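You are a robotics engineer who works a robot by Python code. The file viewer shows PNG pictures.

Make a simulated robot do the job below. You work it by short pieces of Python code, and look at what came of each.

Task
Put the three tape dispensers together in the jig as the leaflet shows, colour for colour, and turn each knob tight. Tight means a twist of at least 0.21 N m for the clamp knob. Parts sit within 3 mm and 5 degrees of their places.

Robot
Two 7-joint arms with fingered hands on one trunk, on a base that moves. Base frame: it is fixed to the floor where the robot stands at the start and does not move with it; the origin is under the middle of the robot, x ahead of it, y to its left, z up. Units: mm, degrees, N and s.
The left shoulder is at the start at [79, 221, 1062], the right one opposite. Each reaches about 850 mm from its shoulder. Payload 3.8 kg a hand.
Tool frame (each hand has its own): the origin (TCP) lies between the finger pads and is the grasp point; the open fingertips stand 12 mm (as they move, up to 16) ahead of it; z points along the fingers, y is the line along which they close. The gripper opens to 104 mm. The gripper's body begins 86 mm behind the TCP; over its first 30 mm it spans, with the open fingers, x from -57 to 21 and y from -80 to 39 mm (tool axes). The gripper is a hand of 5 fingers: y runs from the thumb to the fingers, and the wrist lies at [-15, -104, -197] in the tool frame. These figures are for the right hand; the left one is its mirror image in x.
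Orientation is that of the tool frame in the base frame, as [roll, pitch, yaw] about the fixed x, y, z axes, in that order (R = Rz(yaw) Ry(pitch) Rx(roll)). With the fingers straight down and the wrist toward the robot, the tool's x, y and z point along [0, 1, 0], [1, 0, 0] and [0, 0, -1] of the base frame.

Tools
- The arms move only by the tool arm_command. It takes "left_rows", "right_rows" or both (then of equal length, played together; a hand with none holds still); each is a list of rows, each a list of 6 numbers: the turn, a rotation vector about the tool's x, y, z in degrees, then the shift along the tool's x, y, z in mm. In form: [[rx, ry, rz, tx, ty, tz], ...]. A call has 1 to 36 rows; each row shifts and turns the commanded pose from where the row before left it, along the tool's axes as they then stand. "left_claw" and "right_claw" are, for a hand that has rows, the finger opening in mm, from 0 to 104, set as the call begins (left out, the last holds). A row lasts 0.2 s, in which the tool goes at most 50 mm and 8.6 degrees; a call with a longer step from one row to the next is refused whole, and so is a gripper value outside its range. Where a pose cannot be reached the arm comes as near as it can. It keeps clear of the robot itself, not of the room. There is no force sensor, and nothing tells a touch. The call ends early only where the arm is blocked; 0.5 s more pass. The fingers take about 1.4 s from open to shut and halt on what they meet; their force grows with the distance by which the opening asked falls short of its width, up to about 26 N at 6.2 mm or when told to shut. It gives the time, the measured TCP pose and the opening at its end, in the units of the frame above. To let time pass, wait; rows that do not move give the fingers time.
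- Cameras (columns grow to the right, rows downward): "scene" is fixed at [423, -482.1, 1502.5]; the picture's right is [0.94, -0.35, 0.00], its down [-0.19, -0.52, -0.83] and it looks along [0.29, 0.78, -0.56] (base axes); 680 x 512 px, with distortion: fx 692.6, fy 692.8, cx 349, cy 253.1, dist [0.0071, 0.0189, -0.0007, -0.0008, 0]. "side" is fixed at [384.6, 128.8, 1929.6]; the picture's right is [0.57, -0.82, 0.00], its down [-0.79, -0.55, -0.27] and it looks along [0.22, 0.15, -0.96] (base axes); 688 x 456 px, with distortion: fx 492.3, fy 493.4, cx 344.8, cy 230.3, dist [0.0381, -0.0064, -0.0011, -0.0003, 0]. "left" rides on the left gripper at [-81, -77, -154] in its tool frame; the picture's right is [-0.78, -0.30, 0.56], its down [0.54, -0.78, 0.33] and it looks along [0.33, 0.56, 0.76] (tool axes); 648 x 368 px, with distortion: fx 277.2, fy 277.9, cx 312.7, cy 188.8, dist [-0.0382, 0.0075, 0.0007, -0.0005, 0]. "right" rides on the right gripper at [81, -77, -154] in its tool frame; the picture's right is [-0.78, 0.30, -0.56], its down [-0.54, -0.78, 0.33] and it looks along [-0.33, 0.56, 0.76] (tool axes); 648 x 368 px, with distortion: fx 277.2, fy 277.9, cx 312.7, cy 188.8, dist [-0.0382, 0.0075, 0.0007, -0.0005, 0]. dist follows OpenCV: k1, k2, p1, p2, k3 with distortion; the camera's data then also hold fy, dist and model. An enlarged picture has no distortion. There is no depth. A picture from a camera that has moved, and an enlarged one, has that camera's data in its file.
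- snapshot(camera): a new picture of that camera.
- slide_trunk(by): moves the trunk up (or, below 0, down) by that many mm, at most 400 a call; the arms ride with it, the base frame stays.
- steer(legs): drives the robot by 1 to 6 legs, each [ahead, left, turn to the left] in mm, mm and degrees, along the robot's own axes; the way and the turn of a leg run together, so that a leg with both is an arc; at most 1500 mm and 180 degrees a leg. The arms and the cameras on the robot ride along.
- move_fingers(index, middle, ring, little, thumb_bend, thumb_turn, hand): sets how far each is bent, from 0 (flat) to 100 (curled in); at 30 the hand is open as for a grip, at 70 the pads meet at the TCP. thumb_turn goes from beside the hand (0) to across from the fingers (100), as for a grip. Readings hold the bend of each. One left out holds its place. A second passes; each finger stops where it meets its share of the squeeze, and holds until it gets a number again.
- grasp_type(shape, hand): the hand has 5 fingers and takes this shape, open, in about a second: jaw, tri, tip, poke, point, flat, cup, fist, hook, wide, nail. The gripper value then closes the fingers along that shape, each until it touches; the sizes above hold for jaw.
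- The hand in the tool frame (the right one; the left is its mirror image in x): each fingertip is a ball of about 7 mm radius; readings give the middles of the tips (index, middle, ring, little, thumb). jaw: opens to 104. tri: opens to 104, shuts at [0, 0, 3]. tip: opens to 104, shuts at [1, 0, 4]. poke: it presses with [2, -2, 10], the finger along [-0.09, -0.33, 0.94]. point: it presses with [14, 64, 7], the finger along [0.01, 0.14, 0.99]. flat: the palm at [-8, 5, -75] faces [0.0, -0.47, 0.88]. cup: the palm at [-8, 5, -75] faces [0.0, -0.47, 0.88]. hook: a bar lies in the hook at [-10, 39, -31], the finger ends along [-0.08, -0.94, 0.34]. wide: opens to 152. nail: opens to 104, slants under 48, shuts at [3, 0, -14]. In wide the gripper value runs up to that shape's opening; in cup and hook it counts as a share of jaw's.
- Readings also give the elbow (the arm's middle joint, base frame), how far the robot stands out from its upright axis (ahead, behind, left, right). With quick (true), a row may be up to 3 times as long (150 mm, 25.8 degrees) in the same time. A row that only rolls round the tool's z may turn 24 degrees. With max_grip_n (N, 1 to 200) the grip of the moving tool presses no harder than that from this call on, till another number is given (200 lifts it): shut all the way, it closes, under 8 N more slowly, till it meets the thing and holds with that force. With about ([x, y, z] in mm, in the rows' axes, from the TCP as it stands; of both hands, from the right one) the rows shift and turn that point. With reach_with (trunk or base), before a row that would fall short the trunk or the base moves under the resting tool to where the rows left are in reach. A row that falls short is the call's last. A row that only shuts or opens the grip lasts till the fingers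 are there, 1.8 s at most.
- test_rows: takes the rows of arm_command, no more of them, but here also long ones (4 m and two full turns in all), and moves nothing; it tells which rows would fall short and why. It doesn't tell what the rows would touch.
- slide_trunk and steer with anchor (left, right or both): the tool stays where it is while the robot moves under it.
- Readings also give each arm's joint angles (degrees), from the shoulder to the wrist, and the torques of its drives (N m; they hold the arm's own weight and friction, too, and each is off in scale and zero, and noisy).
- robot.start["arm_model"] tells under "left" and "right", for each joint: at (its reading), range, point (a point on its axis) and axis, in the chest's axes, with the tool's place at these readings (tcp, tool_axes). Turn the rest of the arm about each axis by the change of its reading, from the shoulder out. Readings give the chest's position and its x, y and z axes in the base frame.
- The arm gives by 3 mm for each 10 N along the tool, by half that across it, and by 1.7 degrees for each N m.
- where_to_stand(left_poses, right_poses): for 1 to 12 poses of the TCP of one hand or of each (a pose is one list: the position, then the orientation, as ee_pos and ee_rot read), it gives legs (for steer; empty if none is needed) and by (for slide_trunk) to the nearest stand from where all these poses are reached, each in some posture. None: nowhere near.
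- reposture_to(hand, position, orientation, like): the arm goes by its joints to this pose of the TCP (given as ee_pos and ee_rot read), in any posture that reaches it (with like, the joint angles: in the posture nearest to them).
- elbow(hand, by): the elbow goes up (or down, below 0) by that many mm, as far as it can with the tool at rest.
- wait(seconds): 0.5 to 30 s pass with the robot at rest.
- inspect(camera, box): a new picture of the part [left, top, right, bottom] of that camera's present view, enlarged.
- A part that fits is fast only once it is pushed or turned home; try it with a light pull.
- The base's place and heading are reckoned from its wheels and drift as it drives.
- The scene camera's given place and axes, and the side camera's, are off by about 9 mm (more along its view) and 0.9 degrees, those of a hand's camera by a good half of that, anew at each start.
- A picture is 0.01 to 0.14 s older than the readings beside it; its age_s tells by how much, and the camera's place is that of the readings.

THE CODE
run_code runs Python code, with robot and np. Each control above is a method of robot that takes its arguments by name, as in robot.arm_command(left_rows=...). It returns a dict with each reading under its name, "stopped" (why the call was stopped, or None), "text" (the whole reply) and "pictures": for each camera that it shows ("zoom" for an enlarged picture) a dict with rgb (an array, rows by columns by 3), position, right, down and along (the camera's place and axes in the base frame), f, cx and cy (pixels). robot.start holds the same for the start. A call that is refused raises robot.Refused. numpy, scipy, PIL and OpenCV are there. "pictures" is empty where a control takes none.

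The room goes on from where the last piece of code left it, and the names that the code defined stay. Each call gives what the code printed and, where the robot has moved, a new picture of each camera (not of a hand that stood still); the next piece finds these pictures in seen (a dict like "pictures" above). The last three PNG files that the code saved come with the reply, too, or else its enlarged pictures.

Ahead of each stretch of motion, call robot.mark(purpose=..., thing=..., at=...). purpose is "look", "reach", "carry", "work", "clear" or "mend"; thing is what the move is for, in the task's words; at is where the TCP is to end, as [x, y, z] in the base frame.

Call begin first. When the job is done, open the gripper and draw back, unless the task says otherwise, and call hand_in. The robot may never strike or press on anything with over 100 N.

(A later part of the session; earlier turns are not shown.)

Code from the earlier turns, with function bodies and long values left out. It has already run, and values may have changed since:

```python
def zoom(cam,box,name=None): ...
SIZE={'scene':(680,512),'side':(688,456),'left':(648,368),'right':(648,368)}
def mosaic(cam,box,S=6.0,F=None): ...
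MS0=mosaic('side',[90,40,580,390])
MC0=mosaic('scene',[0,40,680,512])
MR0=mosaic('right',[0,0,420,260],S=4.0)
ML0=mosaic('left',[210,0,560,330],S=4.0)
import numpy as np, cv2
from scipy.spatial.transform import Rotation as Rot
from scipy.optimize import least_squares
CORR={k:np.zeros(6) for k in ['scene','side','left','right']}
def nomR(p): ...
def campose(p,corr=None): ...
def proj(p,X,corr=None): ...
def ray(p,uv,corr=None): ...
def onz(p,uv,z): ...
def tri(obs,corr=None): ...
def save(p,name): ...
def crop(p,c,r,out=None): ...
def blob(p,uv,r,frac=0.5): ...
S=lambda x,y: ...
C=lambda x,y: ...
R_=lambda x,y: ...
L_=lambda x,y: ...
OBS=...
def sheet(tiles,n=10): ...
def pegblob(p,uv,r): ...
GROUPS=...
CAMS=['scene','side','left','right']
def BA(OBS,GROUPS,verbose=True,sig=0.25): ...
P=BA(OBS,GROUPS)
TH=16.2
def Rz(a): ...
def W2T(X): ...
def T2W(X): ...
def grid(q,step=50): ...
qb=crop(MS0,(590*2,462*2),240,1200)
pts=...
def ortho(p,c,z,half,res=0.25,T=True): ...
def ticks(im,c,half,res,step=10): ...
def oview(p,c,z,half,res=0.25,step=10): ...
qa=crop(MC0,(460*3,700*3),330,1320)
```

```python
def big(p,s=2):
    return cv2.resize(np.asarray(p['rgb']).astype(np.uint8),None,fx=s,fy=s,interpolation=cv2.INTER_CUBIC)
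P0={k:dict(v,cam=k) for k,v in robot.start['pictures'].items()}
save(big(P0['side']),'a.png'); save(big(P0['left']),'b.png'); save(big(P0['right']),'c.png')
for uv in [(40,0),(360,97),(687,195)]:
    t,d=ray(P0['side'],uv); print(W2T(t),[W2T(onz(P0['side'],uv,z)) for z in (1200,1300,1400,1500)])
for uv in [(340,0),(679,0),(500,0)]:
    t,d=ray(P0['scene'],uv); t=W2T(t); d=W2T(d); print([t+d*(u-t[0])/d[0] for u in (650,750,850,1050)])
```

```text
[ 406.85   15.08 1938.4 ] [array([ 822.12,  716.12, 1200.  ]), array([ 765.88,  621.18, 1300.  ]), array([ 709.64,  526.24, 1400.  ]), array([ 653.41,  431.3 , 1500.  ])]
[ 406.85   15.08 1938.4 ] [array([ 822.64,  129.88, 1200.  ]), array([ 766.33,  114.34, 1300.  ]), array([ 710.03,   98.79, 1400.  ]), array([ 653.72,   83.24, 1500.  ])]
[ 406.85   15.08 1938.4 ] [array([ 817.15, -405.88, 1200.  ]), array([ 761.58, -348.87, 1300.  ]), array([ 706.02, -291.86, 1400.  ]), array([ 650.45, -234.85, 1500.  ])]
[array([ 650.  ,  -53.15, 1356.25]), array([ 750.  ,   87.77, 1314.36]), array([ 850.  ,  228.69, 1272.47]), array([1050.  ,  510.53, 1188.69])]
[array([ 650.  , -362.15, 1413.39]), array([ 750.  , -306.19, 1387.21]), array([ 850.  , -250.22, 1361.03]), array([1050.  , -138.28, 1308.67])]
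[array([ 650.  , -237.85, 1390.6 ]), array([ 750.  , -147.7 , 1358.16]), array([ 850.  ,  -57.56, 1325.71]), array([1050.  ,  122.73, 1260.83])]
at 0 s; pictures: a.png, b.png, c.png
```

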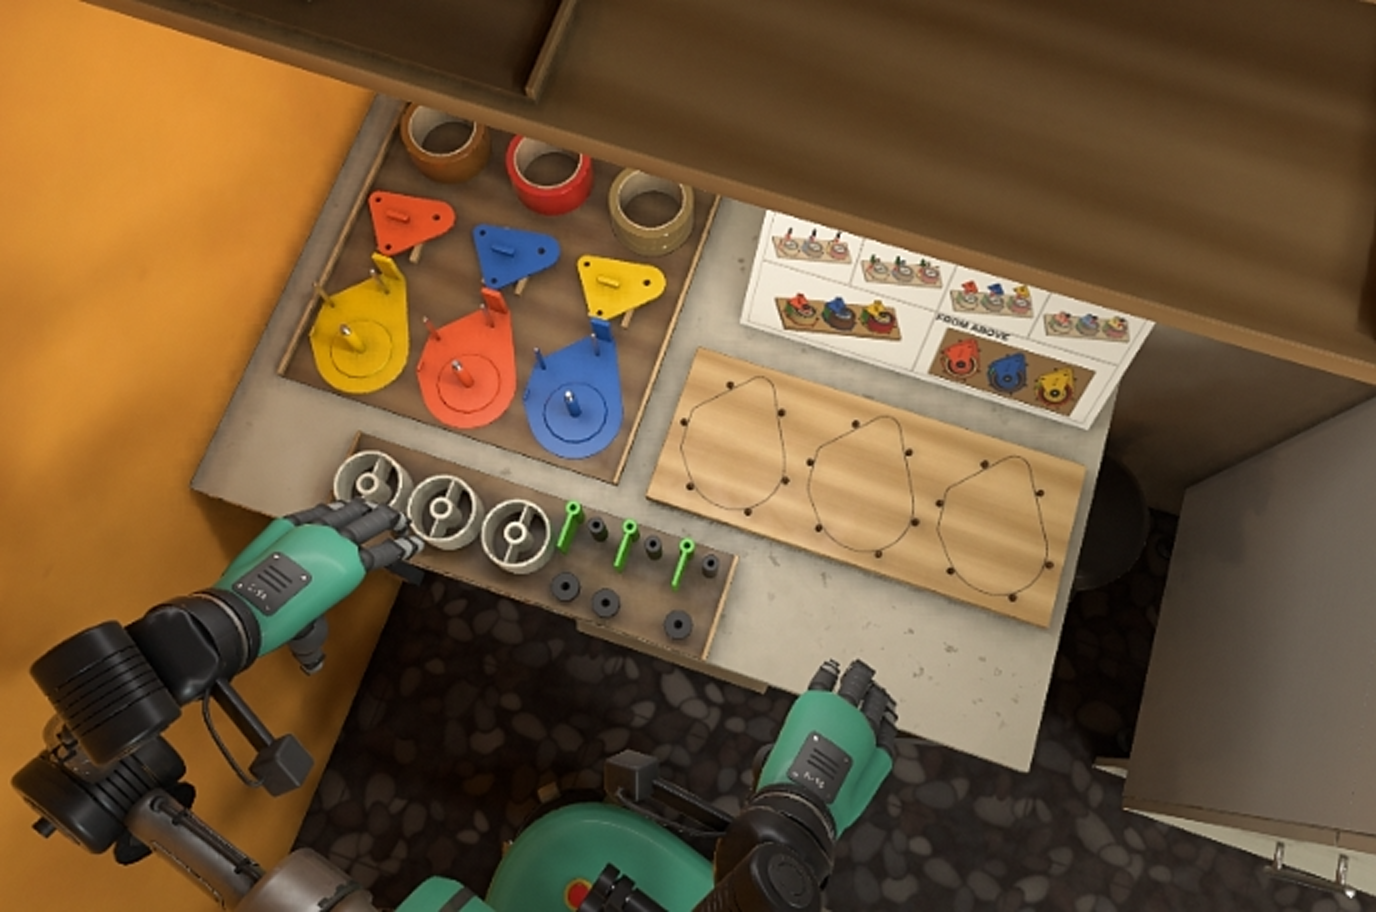

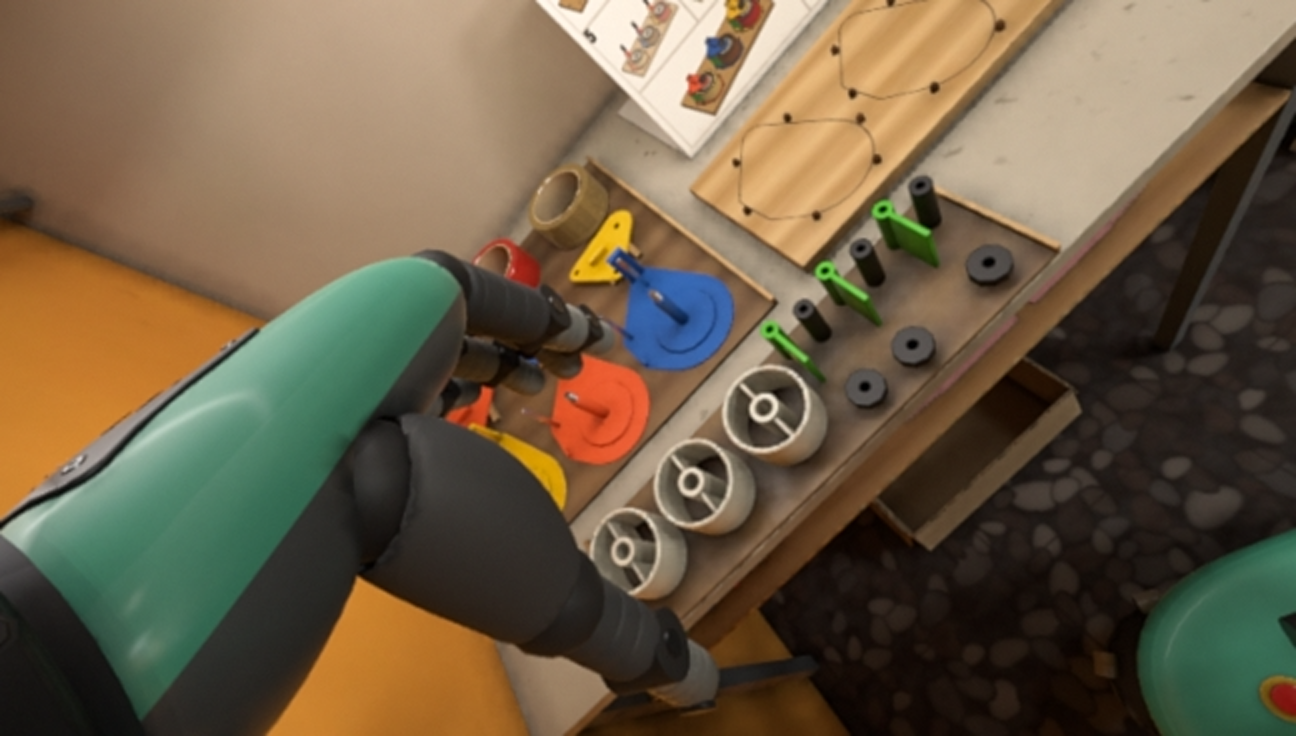

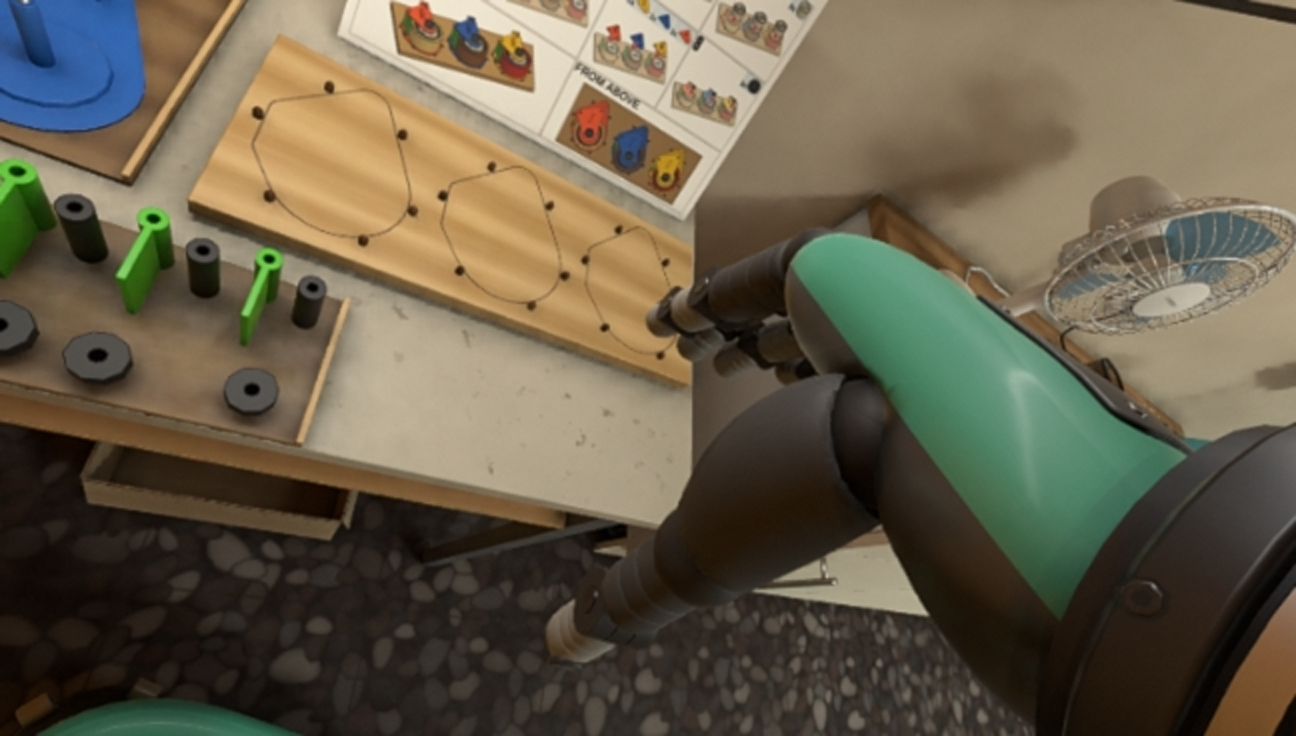

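```python
X,e=tri([(P0['side'],(577/2,893/2)),(P0['left'],(1285/2,700/2))]); print('estop',X,e)
for z in (X[2],X[2]-50):
    print([onz(P0['side'],uv,z) for uv in [(300,401),(250,430),(345,415),(330,405)]])
print('box',[W2T(tri([(P0['right'],a),(P0['left'],b)])[0]) for a,b in [((41,240),(470,264)),((177,250),(539,200))]])
print('wall corner',W2T(onz(MC0,(654*3,214*3),832)), W2T(onz(MC0,(880*3,345*3),832)),W2T(onz(MC0,(310*3,320*3),832)))
print('table', W2T(onz(MS0,(22*2,610*2),832)),W2T(onz(MS0,(1270*2,1033*2),832)),W2T(onz(MS0,(300*2,30*2),832)))
print('leaflet top',W2T(tri([C(962,155),(P0['left'],(235,-40))])[0]))
t,d=ray(MC0,(962*3,155*3)); t=W2T(t); d=W2T(d); print(t+d*(110-t[1])/d[1])
save(oview(MC0,(980,390),885,210,0.35,20),'a.png')
# rectify leaflet plan view
src=np.float32([[1061,566],[1278,681],[1224,803],[1018,657]])*3+1
dst=np.float32([[40,40],[40+462*3,40],[40+462*3,40+190*3],[40,40+190*3]])
save(cv2.warpPerspective(MC0['rgb'],cv2.getPerspectiveTransform(src,dst),(1466,650),flags=cv2.INTER_CUBIC),'b.png')
```

```text
estop [ 78.2  139.16 252.72] [0.15 0.15]
[array([207.61, 188.68, 252.72]), array([ 47.8 , 268.69, 252.72]), array([255.46,  44.96, 252.72]), array([252.7 , 101.85, 252.72])]
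[array([202.31, 190.48, 202.72]), array([ 37.76, 272.87, 202.72]), array([251.57,  42.49, 202.72]), array([248.73, 101.07, 202.72])]
box [array([490.36, 238.52, 343.46]), array([ 555.91, -106.82,   68.92])]
wall corner [1098.5   643.51  832.  ] [1101.04  265.89  832.  ] [684.02 652.62 832.  ]
table [480.31 648.61 832.  ] [ 479.69 -336.73  832.  ] [1023.41  647.65  832.  ]
leaflet top [1012.04  102.01 1118.28]
[1020.64  110.   1098.01]
at 0 s; pictures: a.png, b.png
```

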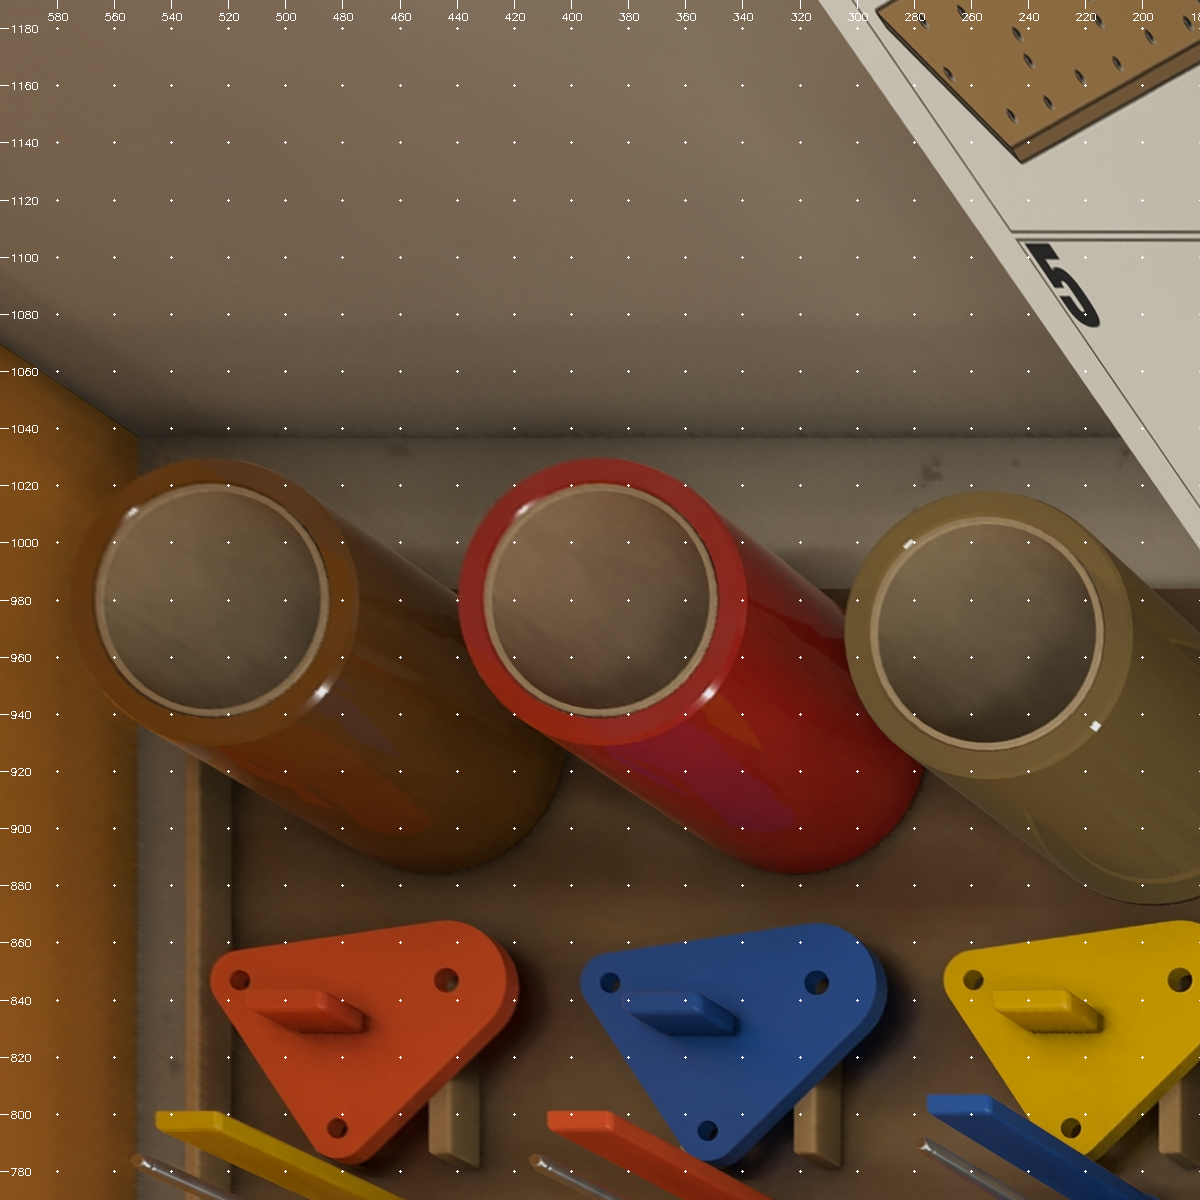

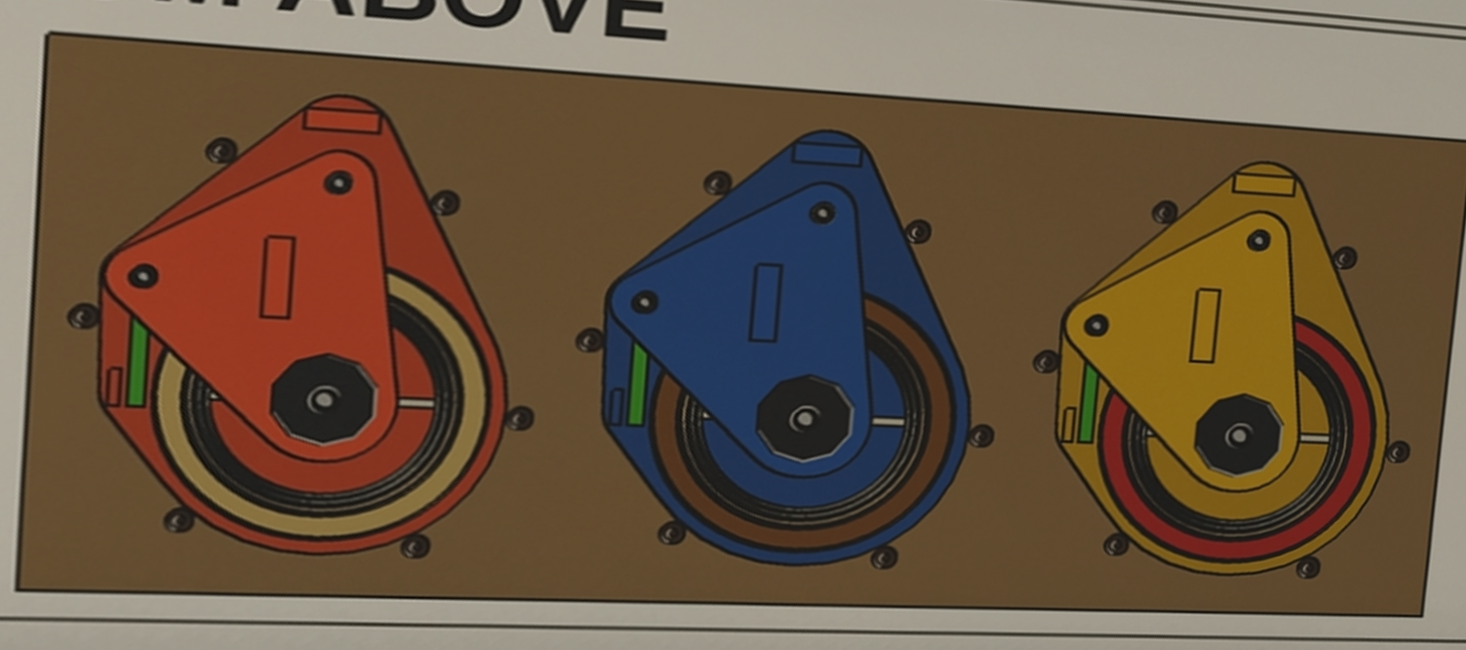

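```python
for a,b in [((130,962),(993,1078)),((693,1003),(1326,775))]:
    X,e=tri([(MR0,a),(ML0,b)]); print('box',W2T(X),e)
zb=zoom('side',[200,340,400,456],'a.png')
def RT(yaw): return Rz(TH+yaw)@np.array([[0,1,0],[1,0,0],[0,0,-1.]]).T
def pose(Xt,yaw=0):
    return list(np.round(T2W(Xt),1))+list(np.round(Rot.from_matrix(RT(yaw)).as_euler('xyz',degrees=True),2))
print(pose((700,0,900)))
def wts(**k):
    k={a:[[float(x) for x in p] for p in v] for a,v in k.items()}
    try:
        r=robot.where_to_stand(**k); print(r['text'])
    except robot.Refused as e: print('refused',e)
wts(left_poses=[pose((979.5,525.5,865),0)])
wts(left_poses=[pose((979.5,525.5,865),20),pose((701,-241,880),-45)])
wts(left_poses=[pose((697,526,880),0),pose((701,-241,890),0)])
wts(left_poses=[pose((697,526,880),0),pose((701,-241,890),0),pose((979.5,525.5,865),20),pose((701,-241,880),-45),pose((867,553,855),0),pose((750,-228,915),-90)],right_poses=[pose((541,438,880),90),pose((701,-241,900),0),pose((505,66,845),0),pose((586,82,880),90)])
```

```text
box [529.68 282.18 153.73] [0.48 0.48]
box [551.29 -93.37 146.58] [18.71 18.71]
[np.float64(672.2), np.float64(195.3), np.float64(900.0), np.float64(180.0), np.float64(0.0), np.float64(106.2)]
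legs: [[75.0, 375.0, 0.0], [0.0, 0.0, -15.0]]
by: -100.0
legs: [[150.0, 150.0, 0.0], [0.0, 0.0, -15.0]]
by: 0.0
legs: [[150.0, 0.0, 0.0]]
by: 0.0
legs: None
by: None
at 0 s; pictures: scene, side, a.png
```

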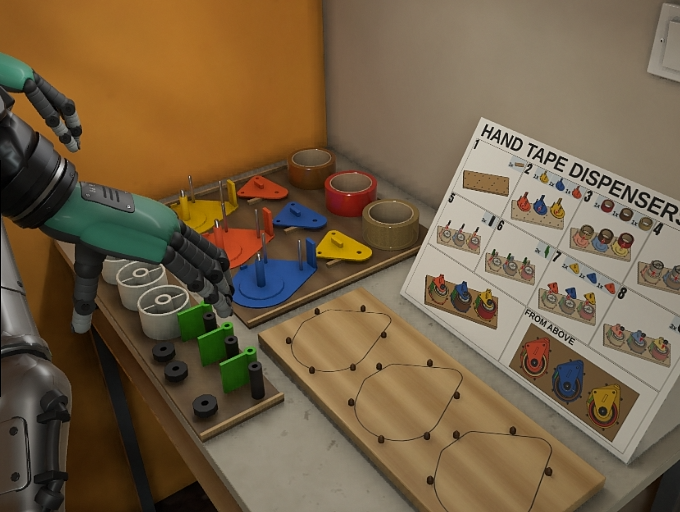

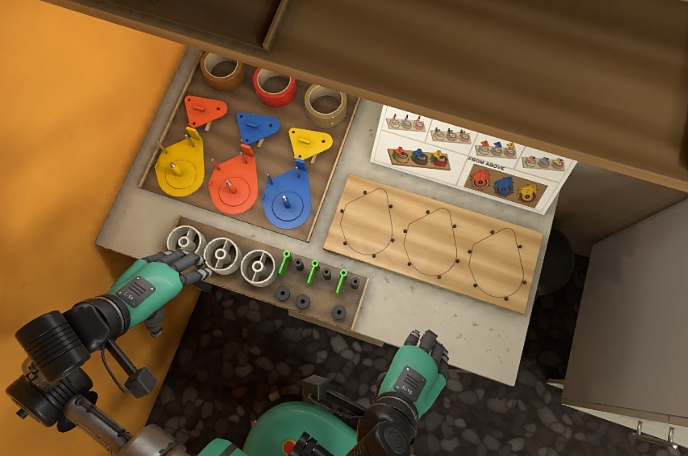

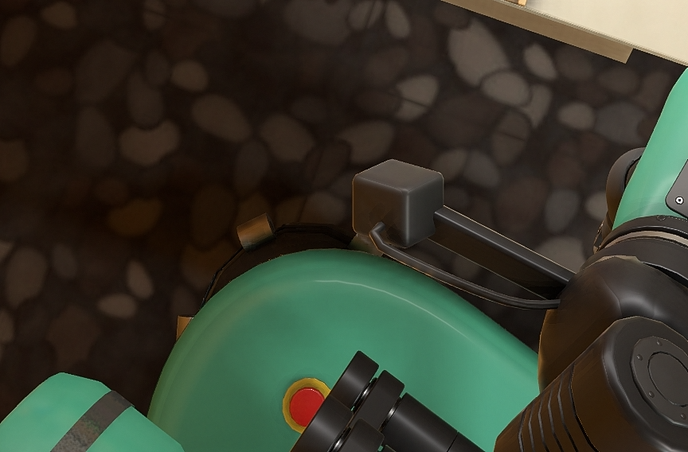

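```python
AM=robot.start['arm_model']
def rotm(a,th):
    K=np.array([[0,-a[2],a[1]],[a[2],0,-a[0]],[-a[1],a[0],0]]); return np.eye(3)+np.sin(th)*K+(1-np.cos(th))*K@K
ARM={}
for h in ('left','right'):
    m=AM[h]; ax=np.array(m['axis']); ax/=np.linalg.norm(ax,axis=1,keepdims=True)
    Rt=np.array(m['tool_axes']).T; u,s,vt=np.linalg.svd(Rt)
    ARM[h]=dict(q0=np.array(m['at']),rng=np.array(m['range']),pt=np.array(m['point']),ax=ax,tcp=np.array(m['tcp']),Rt=u@vt)
def fk(h,q):
    A=ARM[h]; R=np.eye(3); t=np.zeros(3); ps=[]; axs=[]
    for i in range(7):
        ps.append(R@A['pt'][i]+t); axs.append(R@A['ax'][i])
        Ri=rotm(A['ax'][i],np.radians(q[i]-A['q0'][i])); ti=A['pt'][i]-Ri@A['pt'][i]
        t=R@ti+t; R=R@Ri
    return R@A['tcp']+t,R@A['Rt'],np.array(ps),np.array(axs)
def chest(stand,ch=None):
    # stand: table-frame u,v,heading
    c,Rc=ch or (np.array([37.7,-2,1071.1]),Rot.from_euler('y',14.08,degrees=True).as_matrix())
    Rb=Rz(stand[2]); return Rb@c+np.array([stand[0],stand[1],0]),Rb@Rc
def ik(h,p,R,q,it=60,margin=2,qpref=None):
    A=ARM[h]; q=np.array(q,float); lo=A['rng'][:,0]+margin; hi=A['rng'][:,1]-margin; q=np.clip(q,lo,hi)
    for k in range(it):
        x,Rx,ps,axs=fk(h,q)
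        e=np.concatenate([p-x,200*Rot.from_matrix(R@Rx.T).as_rotvec()])
        if np.linalg.norm(e)<0.3: break
        J=np.vstack([np.cross(axs,x-ps).T,200*axs.T])
        n=np.linalg.norm(e); e2=e*min(1,80/n)
        w=np.ones(7)
        for _ in range(3):
            Jw=J*w; dq=w*(Jw.T@np.linalg.solve(Jw@Jw.T+100*np.eye(6),e2)); dq=np.degrees(dq)
            bad=((q<=lo+1e-6)&(dq<0))|((q>=hi-1e-6)&(dq>0))
            if not (bad&(w>0)).any(): break
            w[bad]=0
        q=np.clip(q+dq,lo,hi)
    return q,np.linalg.norm(e)
def RTt(yaw): return Rz(yaw)@np.array([[0,1,0],[1,0,0],[0,0,-1.]]).T
def solve(h,stand,Xt,yaw,seeds=None,ch=None,Rtool=None):
    c,Rc=chest(stand,ch); p=Rc.T@(np.array(Xt,float)-c); R=Rc.T@(RTt(yaw) if Rtool is None else Rtool)
    out=[]
    for s in seeds or SEEDS[h]:
        q,e=ik(h,p,R,s); x,Rx,ps,_=fk(h,q); out.append((e,q,Rc@ps[3]+c))
    return out
SEEDS={'left':[ARM['left']['q0'],[60,40,60,70,100,-60,30],[90,20,70,60,100,-60,60]],'right':[ARM['right']['q0'],[60,40,-60,70,-100,60,-30],[90,20,-70,60,-100,60,-60]]}
print(fk('left',ARM['left']['q0'])[0], np.linalg.norm(ARM['left']['pt'][3]-ARM['left']['pt'][1]))
tests={'Yfr':((697,526,880),0),'n3':((701,-241,890),0),'brown':((979.5,525.5,868),30),'n3roll':((701,-241,880),-40),'cov':((867,553,855),0),'n3cov':((750,-228,915),-90),'hub3':((541,264,880),-90),'hub1':((541,438,880),-90),'rol3':((575,52,880),0)}
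for st in [(186,102,-31),(200,100,-16),(220,100,-16),(220,50,-16),(220,100,0),(220,150,-30),(230,80,-25)]:
    print(st)
    for k,(X,y) in tests.items():
        o=min(solve('left',st,X,y),key=lambda a:a[0]); print('  ',k,round(o[0],1),np.round(o[1]),np.round(o[2]))
```

```text
[248.4 402.  139.9] 293.4289692583198
(186, 102, -31)
   Yfr 0.0 [  -8.   31.   84.  118.   53. -104.  -13.] [383. 444. 842.]
   n3 0.0 [  67.  -17.  -32.   74.  162.  110. -123.] [516.  44. 918.]
   brown 0.0 [-38.  94.  48.  59.  71. -58.  40.] [ 553.  475. 1073.]
   n3roll 0.0 [ 71.   6. -45.  87.  22. -94.  38.] [589. 124. 921.]
   cov 0.1 [134.  30. 106.  81.  98.  59.  90.] [ 633.  290. 1172.]
   n3cov 0.0 [ 79.   6. -31.  67.  53. -88. -24.] [608. 123. 960.]
   hub3 23.9 [ -28.   33.   71.  142.  110. -106.  -45.] [335. 483. 885.]
   hub1 0.0 [ -46.   27.   91.  123.  115. -113.  -76.] [261. 496. 938.]
   rol3 31.8 [-22. 145.  49. 142.  88. -79. 126.] [ 582.  294. 1254.]
(200, 100, -16)
   Yfr 0.0 [-29.  50.  68. 120.  67. -81.   6.] [298. 550. 931.]
   n3 0.2 [ 93. -21. -68.  54.  28. -99.  78.] [ 547.   93. 1020.]
   brown 0.0 [-57. 119.  57.  53.  83. -53.  44.] [ 554.  479. 1099.]
   n3roll 0.0 [ 74. -16. -48.  70.  18. -88.  32.] [545. 125. 942.]
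   cov 0.0 [ 25.  61.  20.  81.  56. -76.  -3.] [457. 526. 938.]
   n3cov 0.0 [ 98.  -8. -63.  42.  83. -71. -29.] [ 590.  147. 1047.]
   hub3 16.1 [-15.  53.  45. 142. 107. -95. -39.] [346. 542. 913.]
   hub1 0.0 [ -36.   44.   75.  126.  113. -108.  -69.] [260. 543. 933.]
   rol3 0.0 [ 101.   36.  -84.  142.   58. -112.  114.] [ 618.  360. 1051.]
(220, 100, -16)
   Yfr 0.0 [-28.  45.  70. 123.  67. -84.   5.] [305. 540. 918.]
   n3 0.1 [  91.  -21.  -68.   58.   26. -102.   80.] [ 566.   93. 1012.]
   brown 0.1 [ 68.  59. -28.  61.  39. -75.  34.] [561. 483. 988.]
   n3roll 0.0 [ 72. -16. -50.  74.  17. -90.  34.] [561. 126. 934.]
   cov 0.0 [ 19.  59.  27.  86.  55. -79.  -3.] [461. 527. 927.]
   n3cov 0.0 [ 90.  -9. -49.  51.  66. -78. -25.] [ 604.  145. 1011.]
   hub3 29.1 [-14.  51.  46. 142. 108. -98. -39.] [361. 538. 905.]
   hub1 0.0 [  58.  145.  -71.  128.  155.  -67. -109.] [ 265.  514. 1229.]
   rol3 5.5 [ 106.   32.  -87.  142.   63. -112.  120.] [ 642.  343. 1071.]
(220, 50, -16)
   Yfr 0.0 [-26.  46.  72. 115.  69. -85.  -4.] [311. 490. 915.]
   n3 0.3 [  86.  -10.  -67.   76.   26. -108.   81.] [593.  88. 986.]
   brown 0.0 [-54. 114.  54.  52.  85. -51.  37.] [ 556.  449. 1097.]
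   n3roll 0.0 [ 69.  -7. -50.  88.  20. -95.  34.] [573. 116. 911.]
   cov 0.0 [ 21.  62.  29.  76.  58. -77. -11.] [466. 482. 940.]
   n3cov 0.0 [ 94.   6. -64.  67.  82. -73. -19.] [ 634.  165. 1021.]
   hub3 13.6 [ -16.   40.   55.  142.  108. -109.  -46.] [327. 464. 874.]
   hub1 0.0 [ -41.   42.   81.  120.  114. -113.  -77.] [259. 491. 944.]
   rol3 34.3 [ 106.   38.  -86.  142.   68. -113.  115.] [ 635.  323. 1072.]
(220, 100, 0)
   Yfr 0.0 [-36.  77.  58. 118.  74. -65.  19.] [ 275.  609. 1024.]
   n3 218.3 [104. -21. -90.  53.  58. -95.  97.] [ 558.  187. 1060.]
   brown 0.1 [ 88.  27. -33.  35.  25. -70.  26.] [ 560.  437. 1012.]
   n3roll 78.5 [113. -21. -99.  55.  75. -60.  54.] [ 556.  187. 1097.]
   cov 0.0 [ 58.  47. -11.  75.  48. -78.  -3.] [458. 527. 933.]
   n3cov 73.5 [ 115.  -21. -103.   40.  129.  -51.  -34.] [ 555.  187. 1103.]
   hub3 0.0 [-31.  92.  48. 141. 118. -62. -44.] [ 333.  610. 1070.]
   hub1 0.0 [-26.  66.  53. 124. 116. -96. -67.] [247. 595. 976.]
   rol3 0.0 [ 100.   17.  -85.  132.   55. -110.  107.] [ 584.  374. 1045.]
(220, 150, -30)
   Yfr 0.0 [  -9.   25.   82.  131.   54. -106.   -7.] [387. 479. 828.]
   n3 0.2 [  88.  -12.  -61.   61.   21. -107.   81.] [590.  91. 998.]
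   brown 0.0 [-36.  87.  53.  78.  60. -67.  51.] [ 558.  546. 1054.]
   n3roll 0.0 [ 74.  -5. -48.  78.  18. -92.  40.] [599. 132. 934.]
   cov 0.0 [163.  29. 117.  98.  79.  34.  83.] [ 596.  377. 1262.]
   n3cov 0.0 [ 92.   8. -58.  61.  73. -74. -15.] [ 654.  171. 1016.]
   hub3 59.4 [ -27.   42.   61.  142.  112. -100.  -39.] [398. 547. 901.]
   hub1 0.0 [ -47.   20.   91.  136.  117. -110.  -71.] [260. 528. 933.]
   rol3 8.9 [ 113.   36.  -93.  142.   71. -113.  131.] [ 687.  305. 1099.]
(230, 80, -25)
   Yfr 0.0 [102.  15.  87. 121. 126. 106.  75.] [ 684.  226. 1052.]
   n3 0.2 [  94.   -1.  -74.   79.   38. -108.   92.] [ 638.   93. 1018.]
   brown 0.0 [ 34.  77.  -3.  69.  51. -71.  36.] [ 557.  483. 1009.]
   n3roll 0.2 [ 69.  -0. -49.  92.  20. -97.  40.] [609. 120. 910.]
   cov 0.0 [-24.  62.  63.  87.  69. -71.  -5.] [450. 516. 962.]
   n3cov 0.1 [ 75.   2. -34.  75.  52. -91. -20.] [631. 125. 943.]
   hub3 38.5 [ -25.   33.   68.  142.  113. -110.  -47.] [345. 469. 876.]
   hub1 0.0 [ -48.   27.   91.  125.  117. -113.  -79.] [259. 482. 948.]
   rol3 42.4 [ 115.   37.  -93.  142.   77. -113.  127.] [ 680.  280. 1107.]
at 0 s; pictures: none, as the robot has not moved
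```

```python
ST=dict(robot.start)
def cur(h,st=None):
    st=st or ST
    return np.array(st[h+'_ee_pos'],float),Rot.from_euler('xyz',st[h+'_ee_rot'],degrees=True).as_matrix()
def relrow(p0,R0,p1,R1):
    return [float(x) for x in np.concatenate([np.degrees(Rot.from_matrix(R0.T@R1).as_rotvec()),R0.T@(p1-p0)])]
p0,R0=cur('left')
for x in (740,770,790,810,840,880):
    r=robot.test_rows(left_rows=[relrow(p0,R0,np.array([x,221,868.]),R0)]); print(x,r['text'])
zb['cam']='side'
for uv in [(255,218),(240,232),(270,228),(180,320),(330,226),(150,400)]:
    print(uv,[onz(zb,uv,z) for z in (80,150)])
for uv in [(310,250),(230,280),(180,340),(148,410),(420,275),(535,348)]:
    print(uv,[onz(zb,uv,z) for z in (180,230)])
```

```text
740 every row is in reach
left fingertips at the last pose, as now bent (base frame): [[799.0, 215.0, 865.0], [800.0, 232.0, 864.0], [801.0, 249.0, 868.0], [798.0, 264.0, 887.0], [682.0, 221.0, 866.0]]
770 left hand would fall short: row 1 (row 1: joint 1, 2 at its end (1 is at the shoulder); short by 25.0 mm and 0.0 degrees; another posture of the arm reaches the last pose; with reach_with the robot looks for a place from which the rows are in reach)
left fingertips at the last pose, as now bent (base frame): [[829.0, 215.0, 865.0], [830.0, 232.0, 864.0], [831.0, 249.0, 868.0], [828.0, 264.0, 887.0], [712.0, 221.0, 866.0]]
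790 left hand would fall short: row 1 (row 1: joint 1, 2 at its end (1 is at the shoulder); short by 47.0 mm and 0.0 degrees; another posture of the arm reaches the last pose; with reach_with the robot looks for a place from which the rows are in reach)
left fingertips at the last pose, as now bent (base frame): [[849.0, 215.0, 865.0], [850.0, 232.0, 864.0], [851.0, 249.0, 868.0], [848.0, 264.0, 887.0], [732.0, 221.0, 866.0]]
810 left hand would fall short: row 1 (row 1: joint 1, 2 at its end (1 is at the shoulder); short by 68.0 mm and 0.0 degrees; the last pose is in reach with the trunk moved by -50.0 mm; with reach_with the robot looks for a place from which the rows are in reach)
left fingertips at the last pose, as now bent (base frame): [[869.0, 215.0, 865.0], [870.0, 232.0, 864.0], [871.0, 249.0, 868.0], [868.0, 264.0, 887.0], [752.0, 221.0, 866.0]]
840 left hand would fall short: row 1 (row 1: joint 1, 2 at its end (1 is at the shoulder); short by 100.0 mm and 0.0 degrees; the last pose is in reach with the trunk moved by -100.0 mm; with reach_with the robot looks for a place from which the rows are in reach)
left fingertips at the last pose, as now bent (base frame): [[899.0, 215.0, 865.0], [900.0, 232.0, 864.0], [901.0, 249.0, 868.0], [898.0, 264.0, 887.0], [782.0, 221.0, 866.0]]
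880 left hand would fall short: row 1 (row 1: joint 1, 2 at its end (1 is at the shoulder); short by 141.0 mm and 0.0 degrees; no clear posture reaches the last pose from here; it does with the base 100.0 mm ahead and 0.0 to the left and the trunk moved by -150.0; with reach_with the robot looks for a place from which the rows are in reach)
left fingertips at the last pose, as now bent (base frame): [[939.0, 215.0, 865.0], [940.0, 232.0, 864.0], [941.0, 249.0, 868.0], [938.0, 264.0, 887.0], [822.0, 221.0, 866.0]]
(255, 218) [array([161.08, 288.29,  80.  ]), array([169.57, 282.26, 150.  ])]
(240, 232) [array([141.13, 292.83,  80.  ]), array([150.37, 286.62, 150.  ])]
(270, 228) [array([162.01, 269.54,  80.  ]), array([170.47, 264.21, 150.  ])]
(180, 320) [array([ 37.54, 292.  ,  80.  ]), array([ 50.68, 285.82, 150.  ])]
(330, 226) [array([199.05, 219.38,  80.  ]), array([206.11, 215.94, 150.  ])]
(150, 400) [array([-40.24, 270.77,  80.  ]), array([-24.16, 265.39, 150.  ])]
(310, 250) [array([179.93, 217.42, 180.  ]), array([185.8 , 214.88, 230.  ])]
(230, 280) [array([113.17, 265.27, 180.  ]), array([120.95, 261.37, 230.  ])]
(180, 340) [array([ 41.89, 272.14, 180.  ]), array([ 51.69, 268.04, 230.  ])]
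(148, 410) [array([-25.4 , 259.23, 180.  ]), array([-13.69, 255.5 , 230.  ])]
(420, 275) [array([222.33, 115.35, 180.  ]), array([227.  , 115.71, 230.  ])]
(535, 348) [array([231.15, -14.49, 180.  ]), array([235.57, -10.44, 230.  ])]
at 0 s; pictures: scene, side
```

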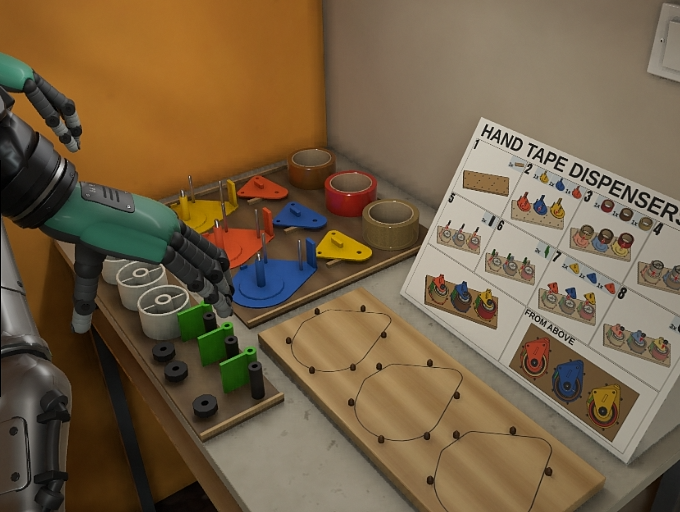

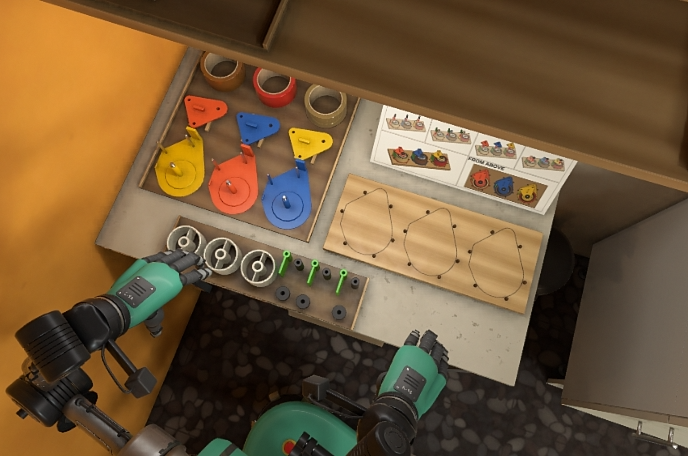

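```python
def zoom(cam,box,name=None):
    W,H=SIZE[cam]
    r=robot.inspect(camera=cam,box=[int(round(b)) for b in box])
    p=dict(r['pictures']['zoom']); p['cam']=cam
    if name: save(p,name)
    return p
def zoomat(full,X,S=6.0):
    cam=full['cam']; W,H=SIZE[cam]; uv=proj(full,X); w,h=W/S,H/S
    l=min(max(uv[0]-w/2,0),W-w); t=min(max(uv[1]-h/2,0),H-h)
    return zoom(cam,[l,t,l+w,t+h])
def ballring(p,X,r=7,n=40):
    R,t=campose(p); d=X-t; D=np.linalg.norm(d); d/=D
    a=np.cross(d,[0.3,0.5,0.8]); a/=np.linalg.norm(a); b=np.cross(d,a); th=np.linspace(0,2*np.pi,n)
    return proj(p,X+r*(np.outer(np.cos(th),a)+np.outer(np.sin(th),b)))
def poly(im,uv,col=(255,255,0),closed=False):
    cv2.polylines(im,[np.round(np.asarray(uv)*16).astype(np.int32)],closed,col,1,cv2.LINE_AA,4)
TIP0={}
rows=[]
for h in ('left','right'):
    p0,R0=cur(h); tips=np.array(robot.start[h+'_fingertips'])@R0.T+p0
    row=[]
    for cam,i in ((h,0),(h,2),(h,4),('scene',0),('scene',4),('side',0)):
        z=zoomat(P0[cam],tips[i]); TIP0[(h,cam,i)]=z
        c=proj(z,tips[i]); rr=np.linalg.norm(ballring(z,tips[i])-c,axis=1).mean()
        q=crop(z,c,int(rr*3),400); im=q['rgb'].copy()
        for X in tips: poly(im,ballring(q,X))
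        row.append(im)
    rows+=row
save(sheet(rows,3),'a.png')
```

```text
at 0 s; pictures: a.png
```

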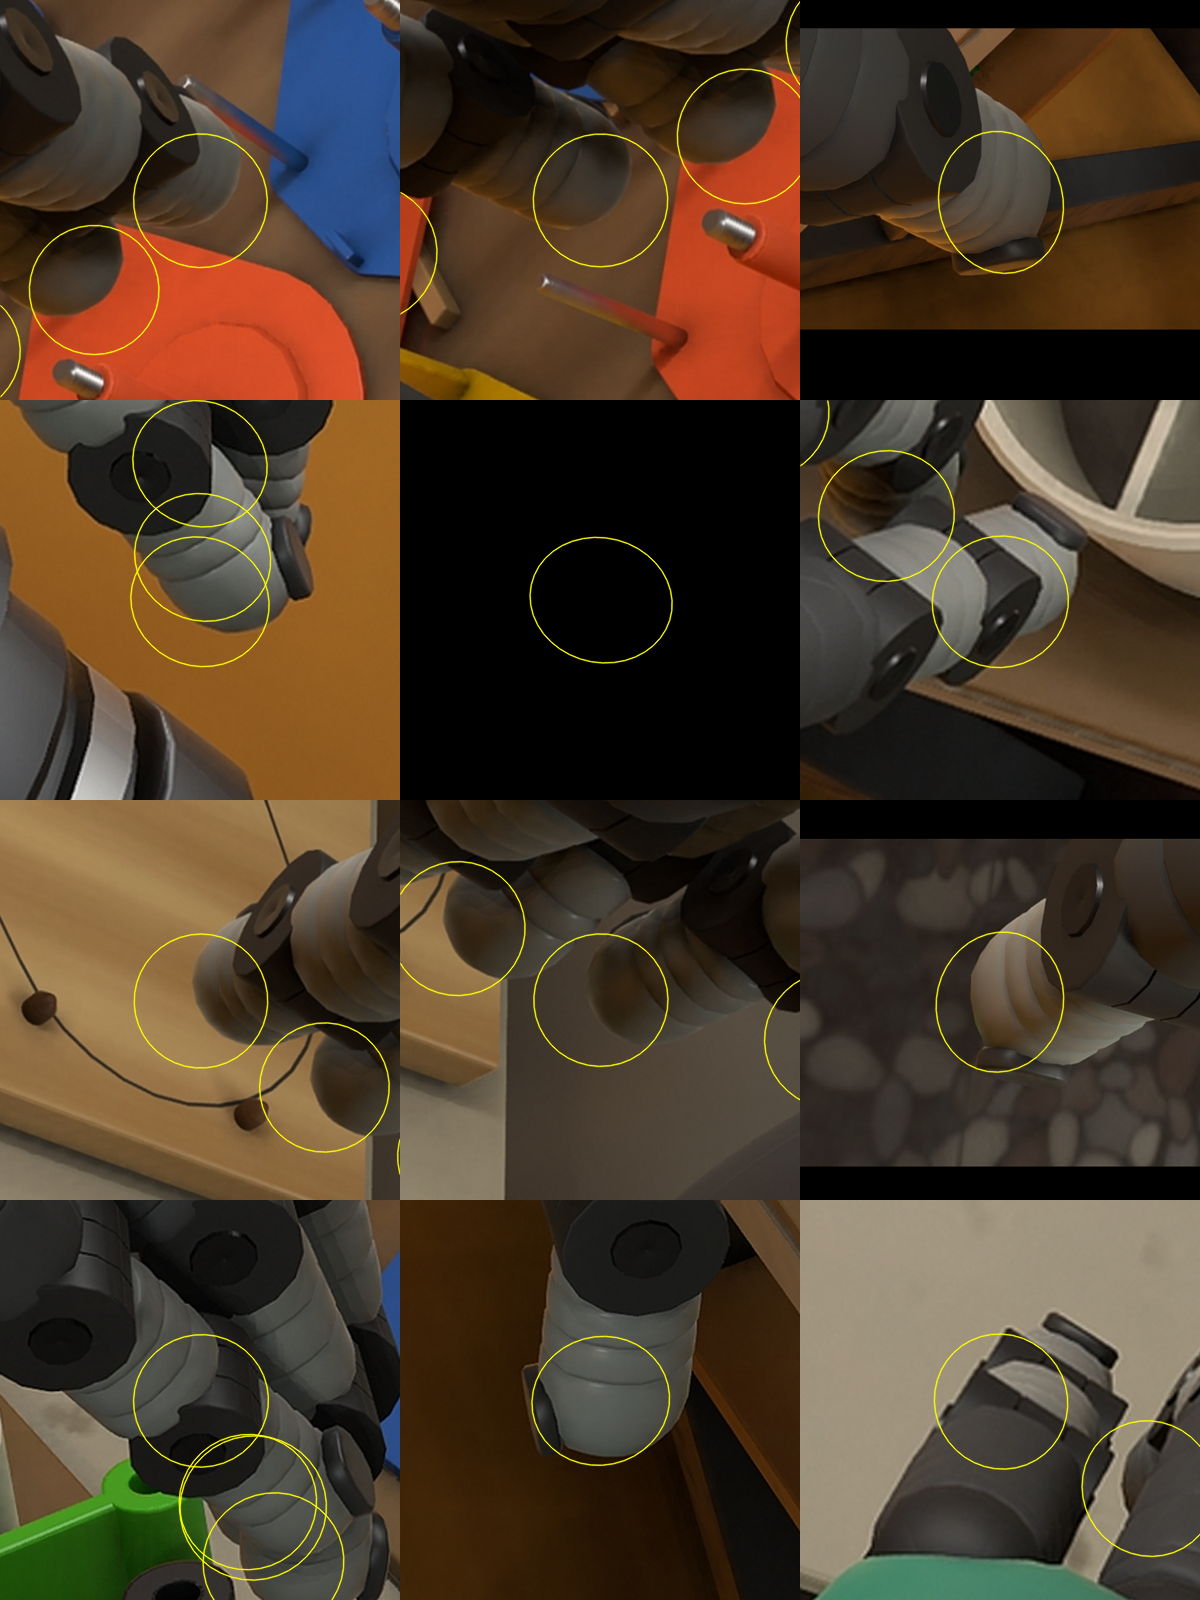

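```python
NOM={'left':np.array([[-6.3,58.6,2.9],[11,59.1,4.3],[27.6,59.7,0.1],[43,56.4,-19.1],[0.3,-59.2,2.0]])}
NOM['right']=NOM['left']*[-1,1,1]
KNOWN=[]
def tipobs(h,cam,i,j,uv):
    z=TIP0[(h,cam,i)]; p0,R0=cur(h,robot.start); tips=np.array(robot.start[h+'_fingertips'])@R0.T+p0
    c=proj(z,tips[i]); rr=np.linalg.norm(ballring(z,tips[i])-c,axis=1).mean(); q=crop(z,c,int(rr*3),400)
    KNOWN.append((q,np.array(uv,float),R0@NOM[h][j]+p0,h,j))
tipobs('left','left',0,0,(175,162)); tipobs('left','left',2,2,(165,163)); tipobs('left','left',2,1,(312,100)); tipobs('left','left',4,4,(186,185))
tipobs('right','right',0,0,(257,181)); tipobs('right','right',2,2,(253,182)); tipobs('right','right',2,1,(108,114)); tipobs('right','right',4,4,(236,192))
tipobs('left','scene',0,0,(228,168)); tipobs('right','scene',4,4,(212,191)); tipobs('left','side',0,0,(215,178)); tipobs('right','side',0,0,(240,185))
def BA(OBS,GROUPS,verbose=True,sig=0.15):
    keys=[k for k in OBS if len(OBS[k])>=2]
    X0=np.array([tri(OBS[k])[0] for k in keys]); idx={k:i for i,k in enumerate(keys)}
    pri=np.concatenate([[0.6]*3+[7,7,10]]*2+[[0.4]*3+[4,4,5]]*2)
    def res(x):
        corr={c:x[6*i:6*i+6] for i,c in enumerate(CAMS)}; X=x[24:].reshape(-1,3); r=[x[:24]/pri]
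        cache={}
        def err(p,uv,Xk):
            if id(p) not in cache: cache[id(p)]=campose(p,corr)
            R,t=cache[id(p)]; c=(Xk-t)@R
            return np.array([c[0]-c[2]*(uv[0]-p['cx'])/p['f'],c[1]-c[2]*(uv[1]-p['cy'])/p['f']])
        for k in keys:
            for p,uv in OBS[k]: r.append(err(p,uv,X[idx[k]])/(sig*(2.5 if k[:3]=='peg' else 1)))
        for p,uv,Xk,_,_ in KNOWN: r.append(err(p,uv,Xk)/(1.5 if p['cam']=='side' else 0.8))
        for g,ks in GROUPS.items():
            z=np.array([X[idx[k],2] for k in ks if k in idx]); r.append((z-z.mean())/0.15)
        return np.concatenate(r)
    x0=np.concatenate([CORR[c] for c in CAMS]+[X0.ravel()])
    s=least_squares(res,x0,loss='soft_l1',f_scale=2.0)
    for i,c in enumerate(CAMS): CORR[c]=s.x[6*i:6*i+6].copy()
    P={k:s.x[24:].reshape(-1,3)[idx[k]] for k in keys}
    print(CORR, s.cost)
    return P
Pold=dict(P); CORR_old={k:v.copy() for k,v in CORR.items()}
P=BA(OBS,GROUPS)
for k in ['flap3','hub1','crB','peg10','peg31']: print(k,W2T(P[k]),W2T(P[k]-Pold[k]))
tiles=[]
for p,uv,Xk,h,j in KNOWN:
    im=p['rgb'].copy(); poly(im,ballring(p,Xk)); tiles.append(im); print(h,p['cam'],j,(proj(p,Xk)-uv)*7/66)
save(sheet(tiles,4),'a.png')
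```

```text
{'scene': array([  0.22,  -0.87,   0.61,   0.75, -15.73,  23.39]), 'side': array([-0.44, -0.29,  0.03, -0.58, -2.99,  1.22]), 'left': array([-0.05, -0.97, -0.29,  3.39,  3.26,  9.31]), 'right': array([-0.48, -0.04, -0.04, -4.16,  9.89, -0.16])} 28.310921889356003
flap3 [581.93  85.46 886.8 ] [-3.77  3.15 -1.6 ]
hub1 [536.39 437.91 882.6 ] [-4.96  0.16 -1.47]
crB [872.28 581.72 845.51] [-8.6   0.26 -1.64]
peg10 [780.33 100.27 852.57] [-5.64  3.86 -1.47]
peg31 [ 768.77 -266.48  852.59] [-3.93  6.82 -1.45]
left left 0 [0.3  0.05]
left left 2 [0.26 0.34]
left left 1 [ 0.02 -0.13]
left left 4 [-0.49 -0.18]
right right 0 [-0.06 -0.17]
right right 2 [-0.42 -0.07]
right right 1 [-0.23 -0.1 ]
right right 4 [ 0.36 -0.05]
left scene 0 [-0.44  0.39]
right scene 4 [-0.06 -0.32]
left side 0 [-0.13 -0.07]
right side 0 [1.16 0.77]
at 0 s; pictures: a.png
```

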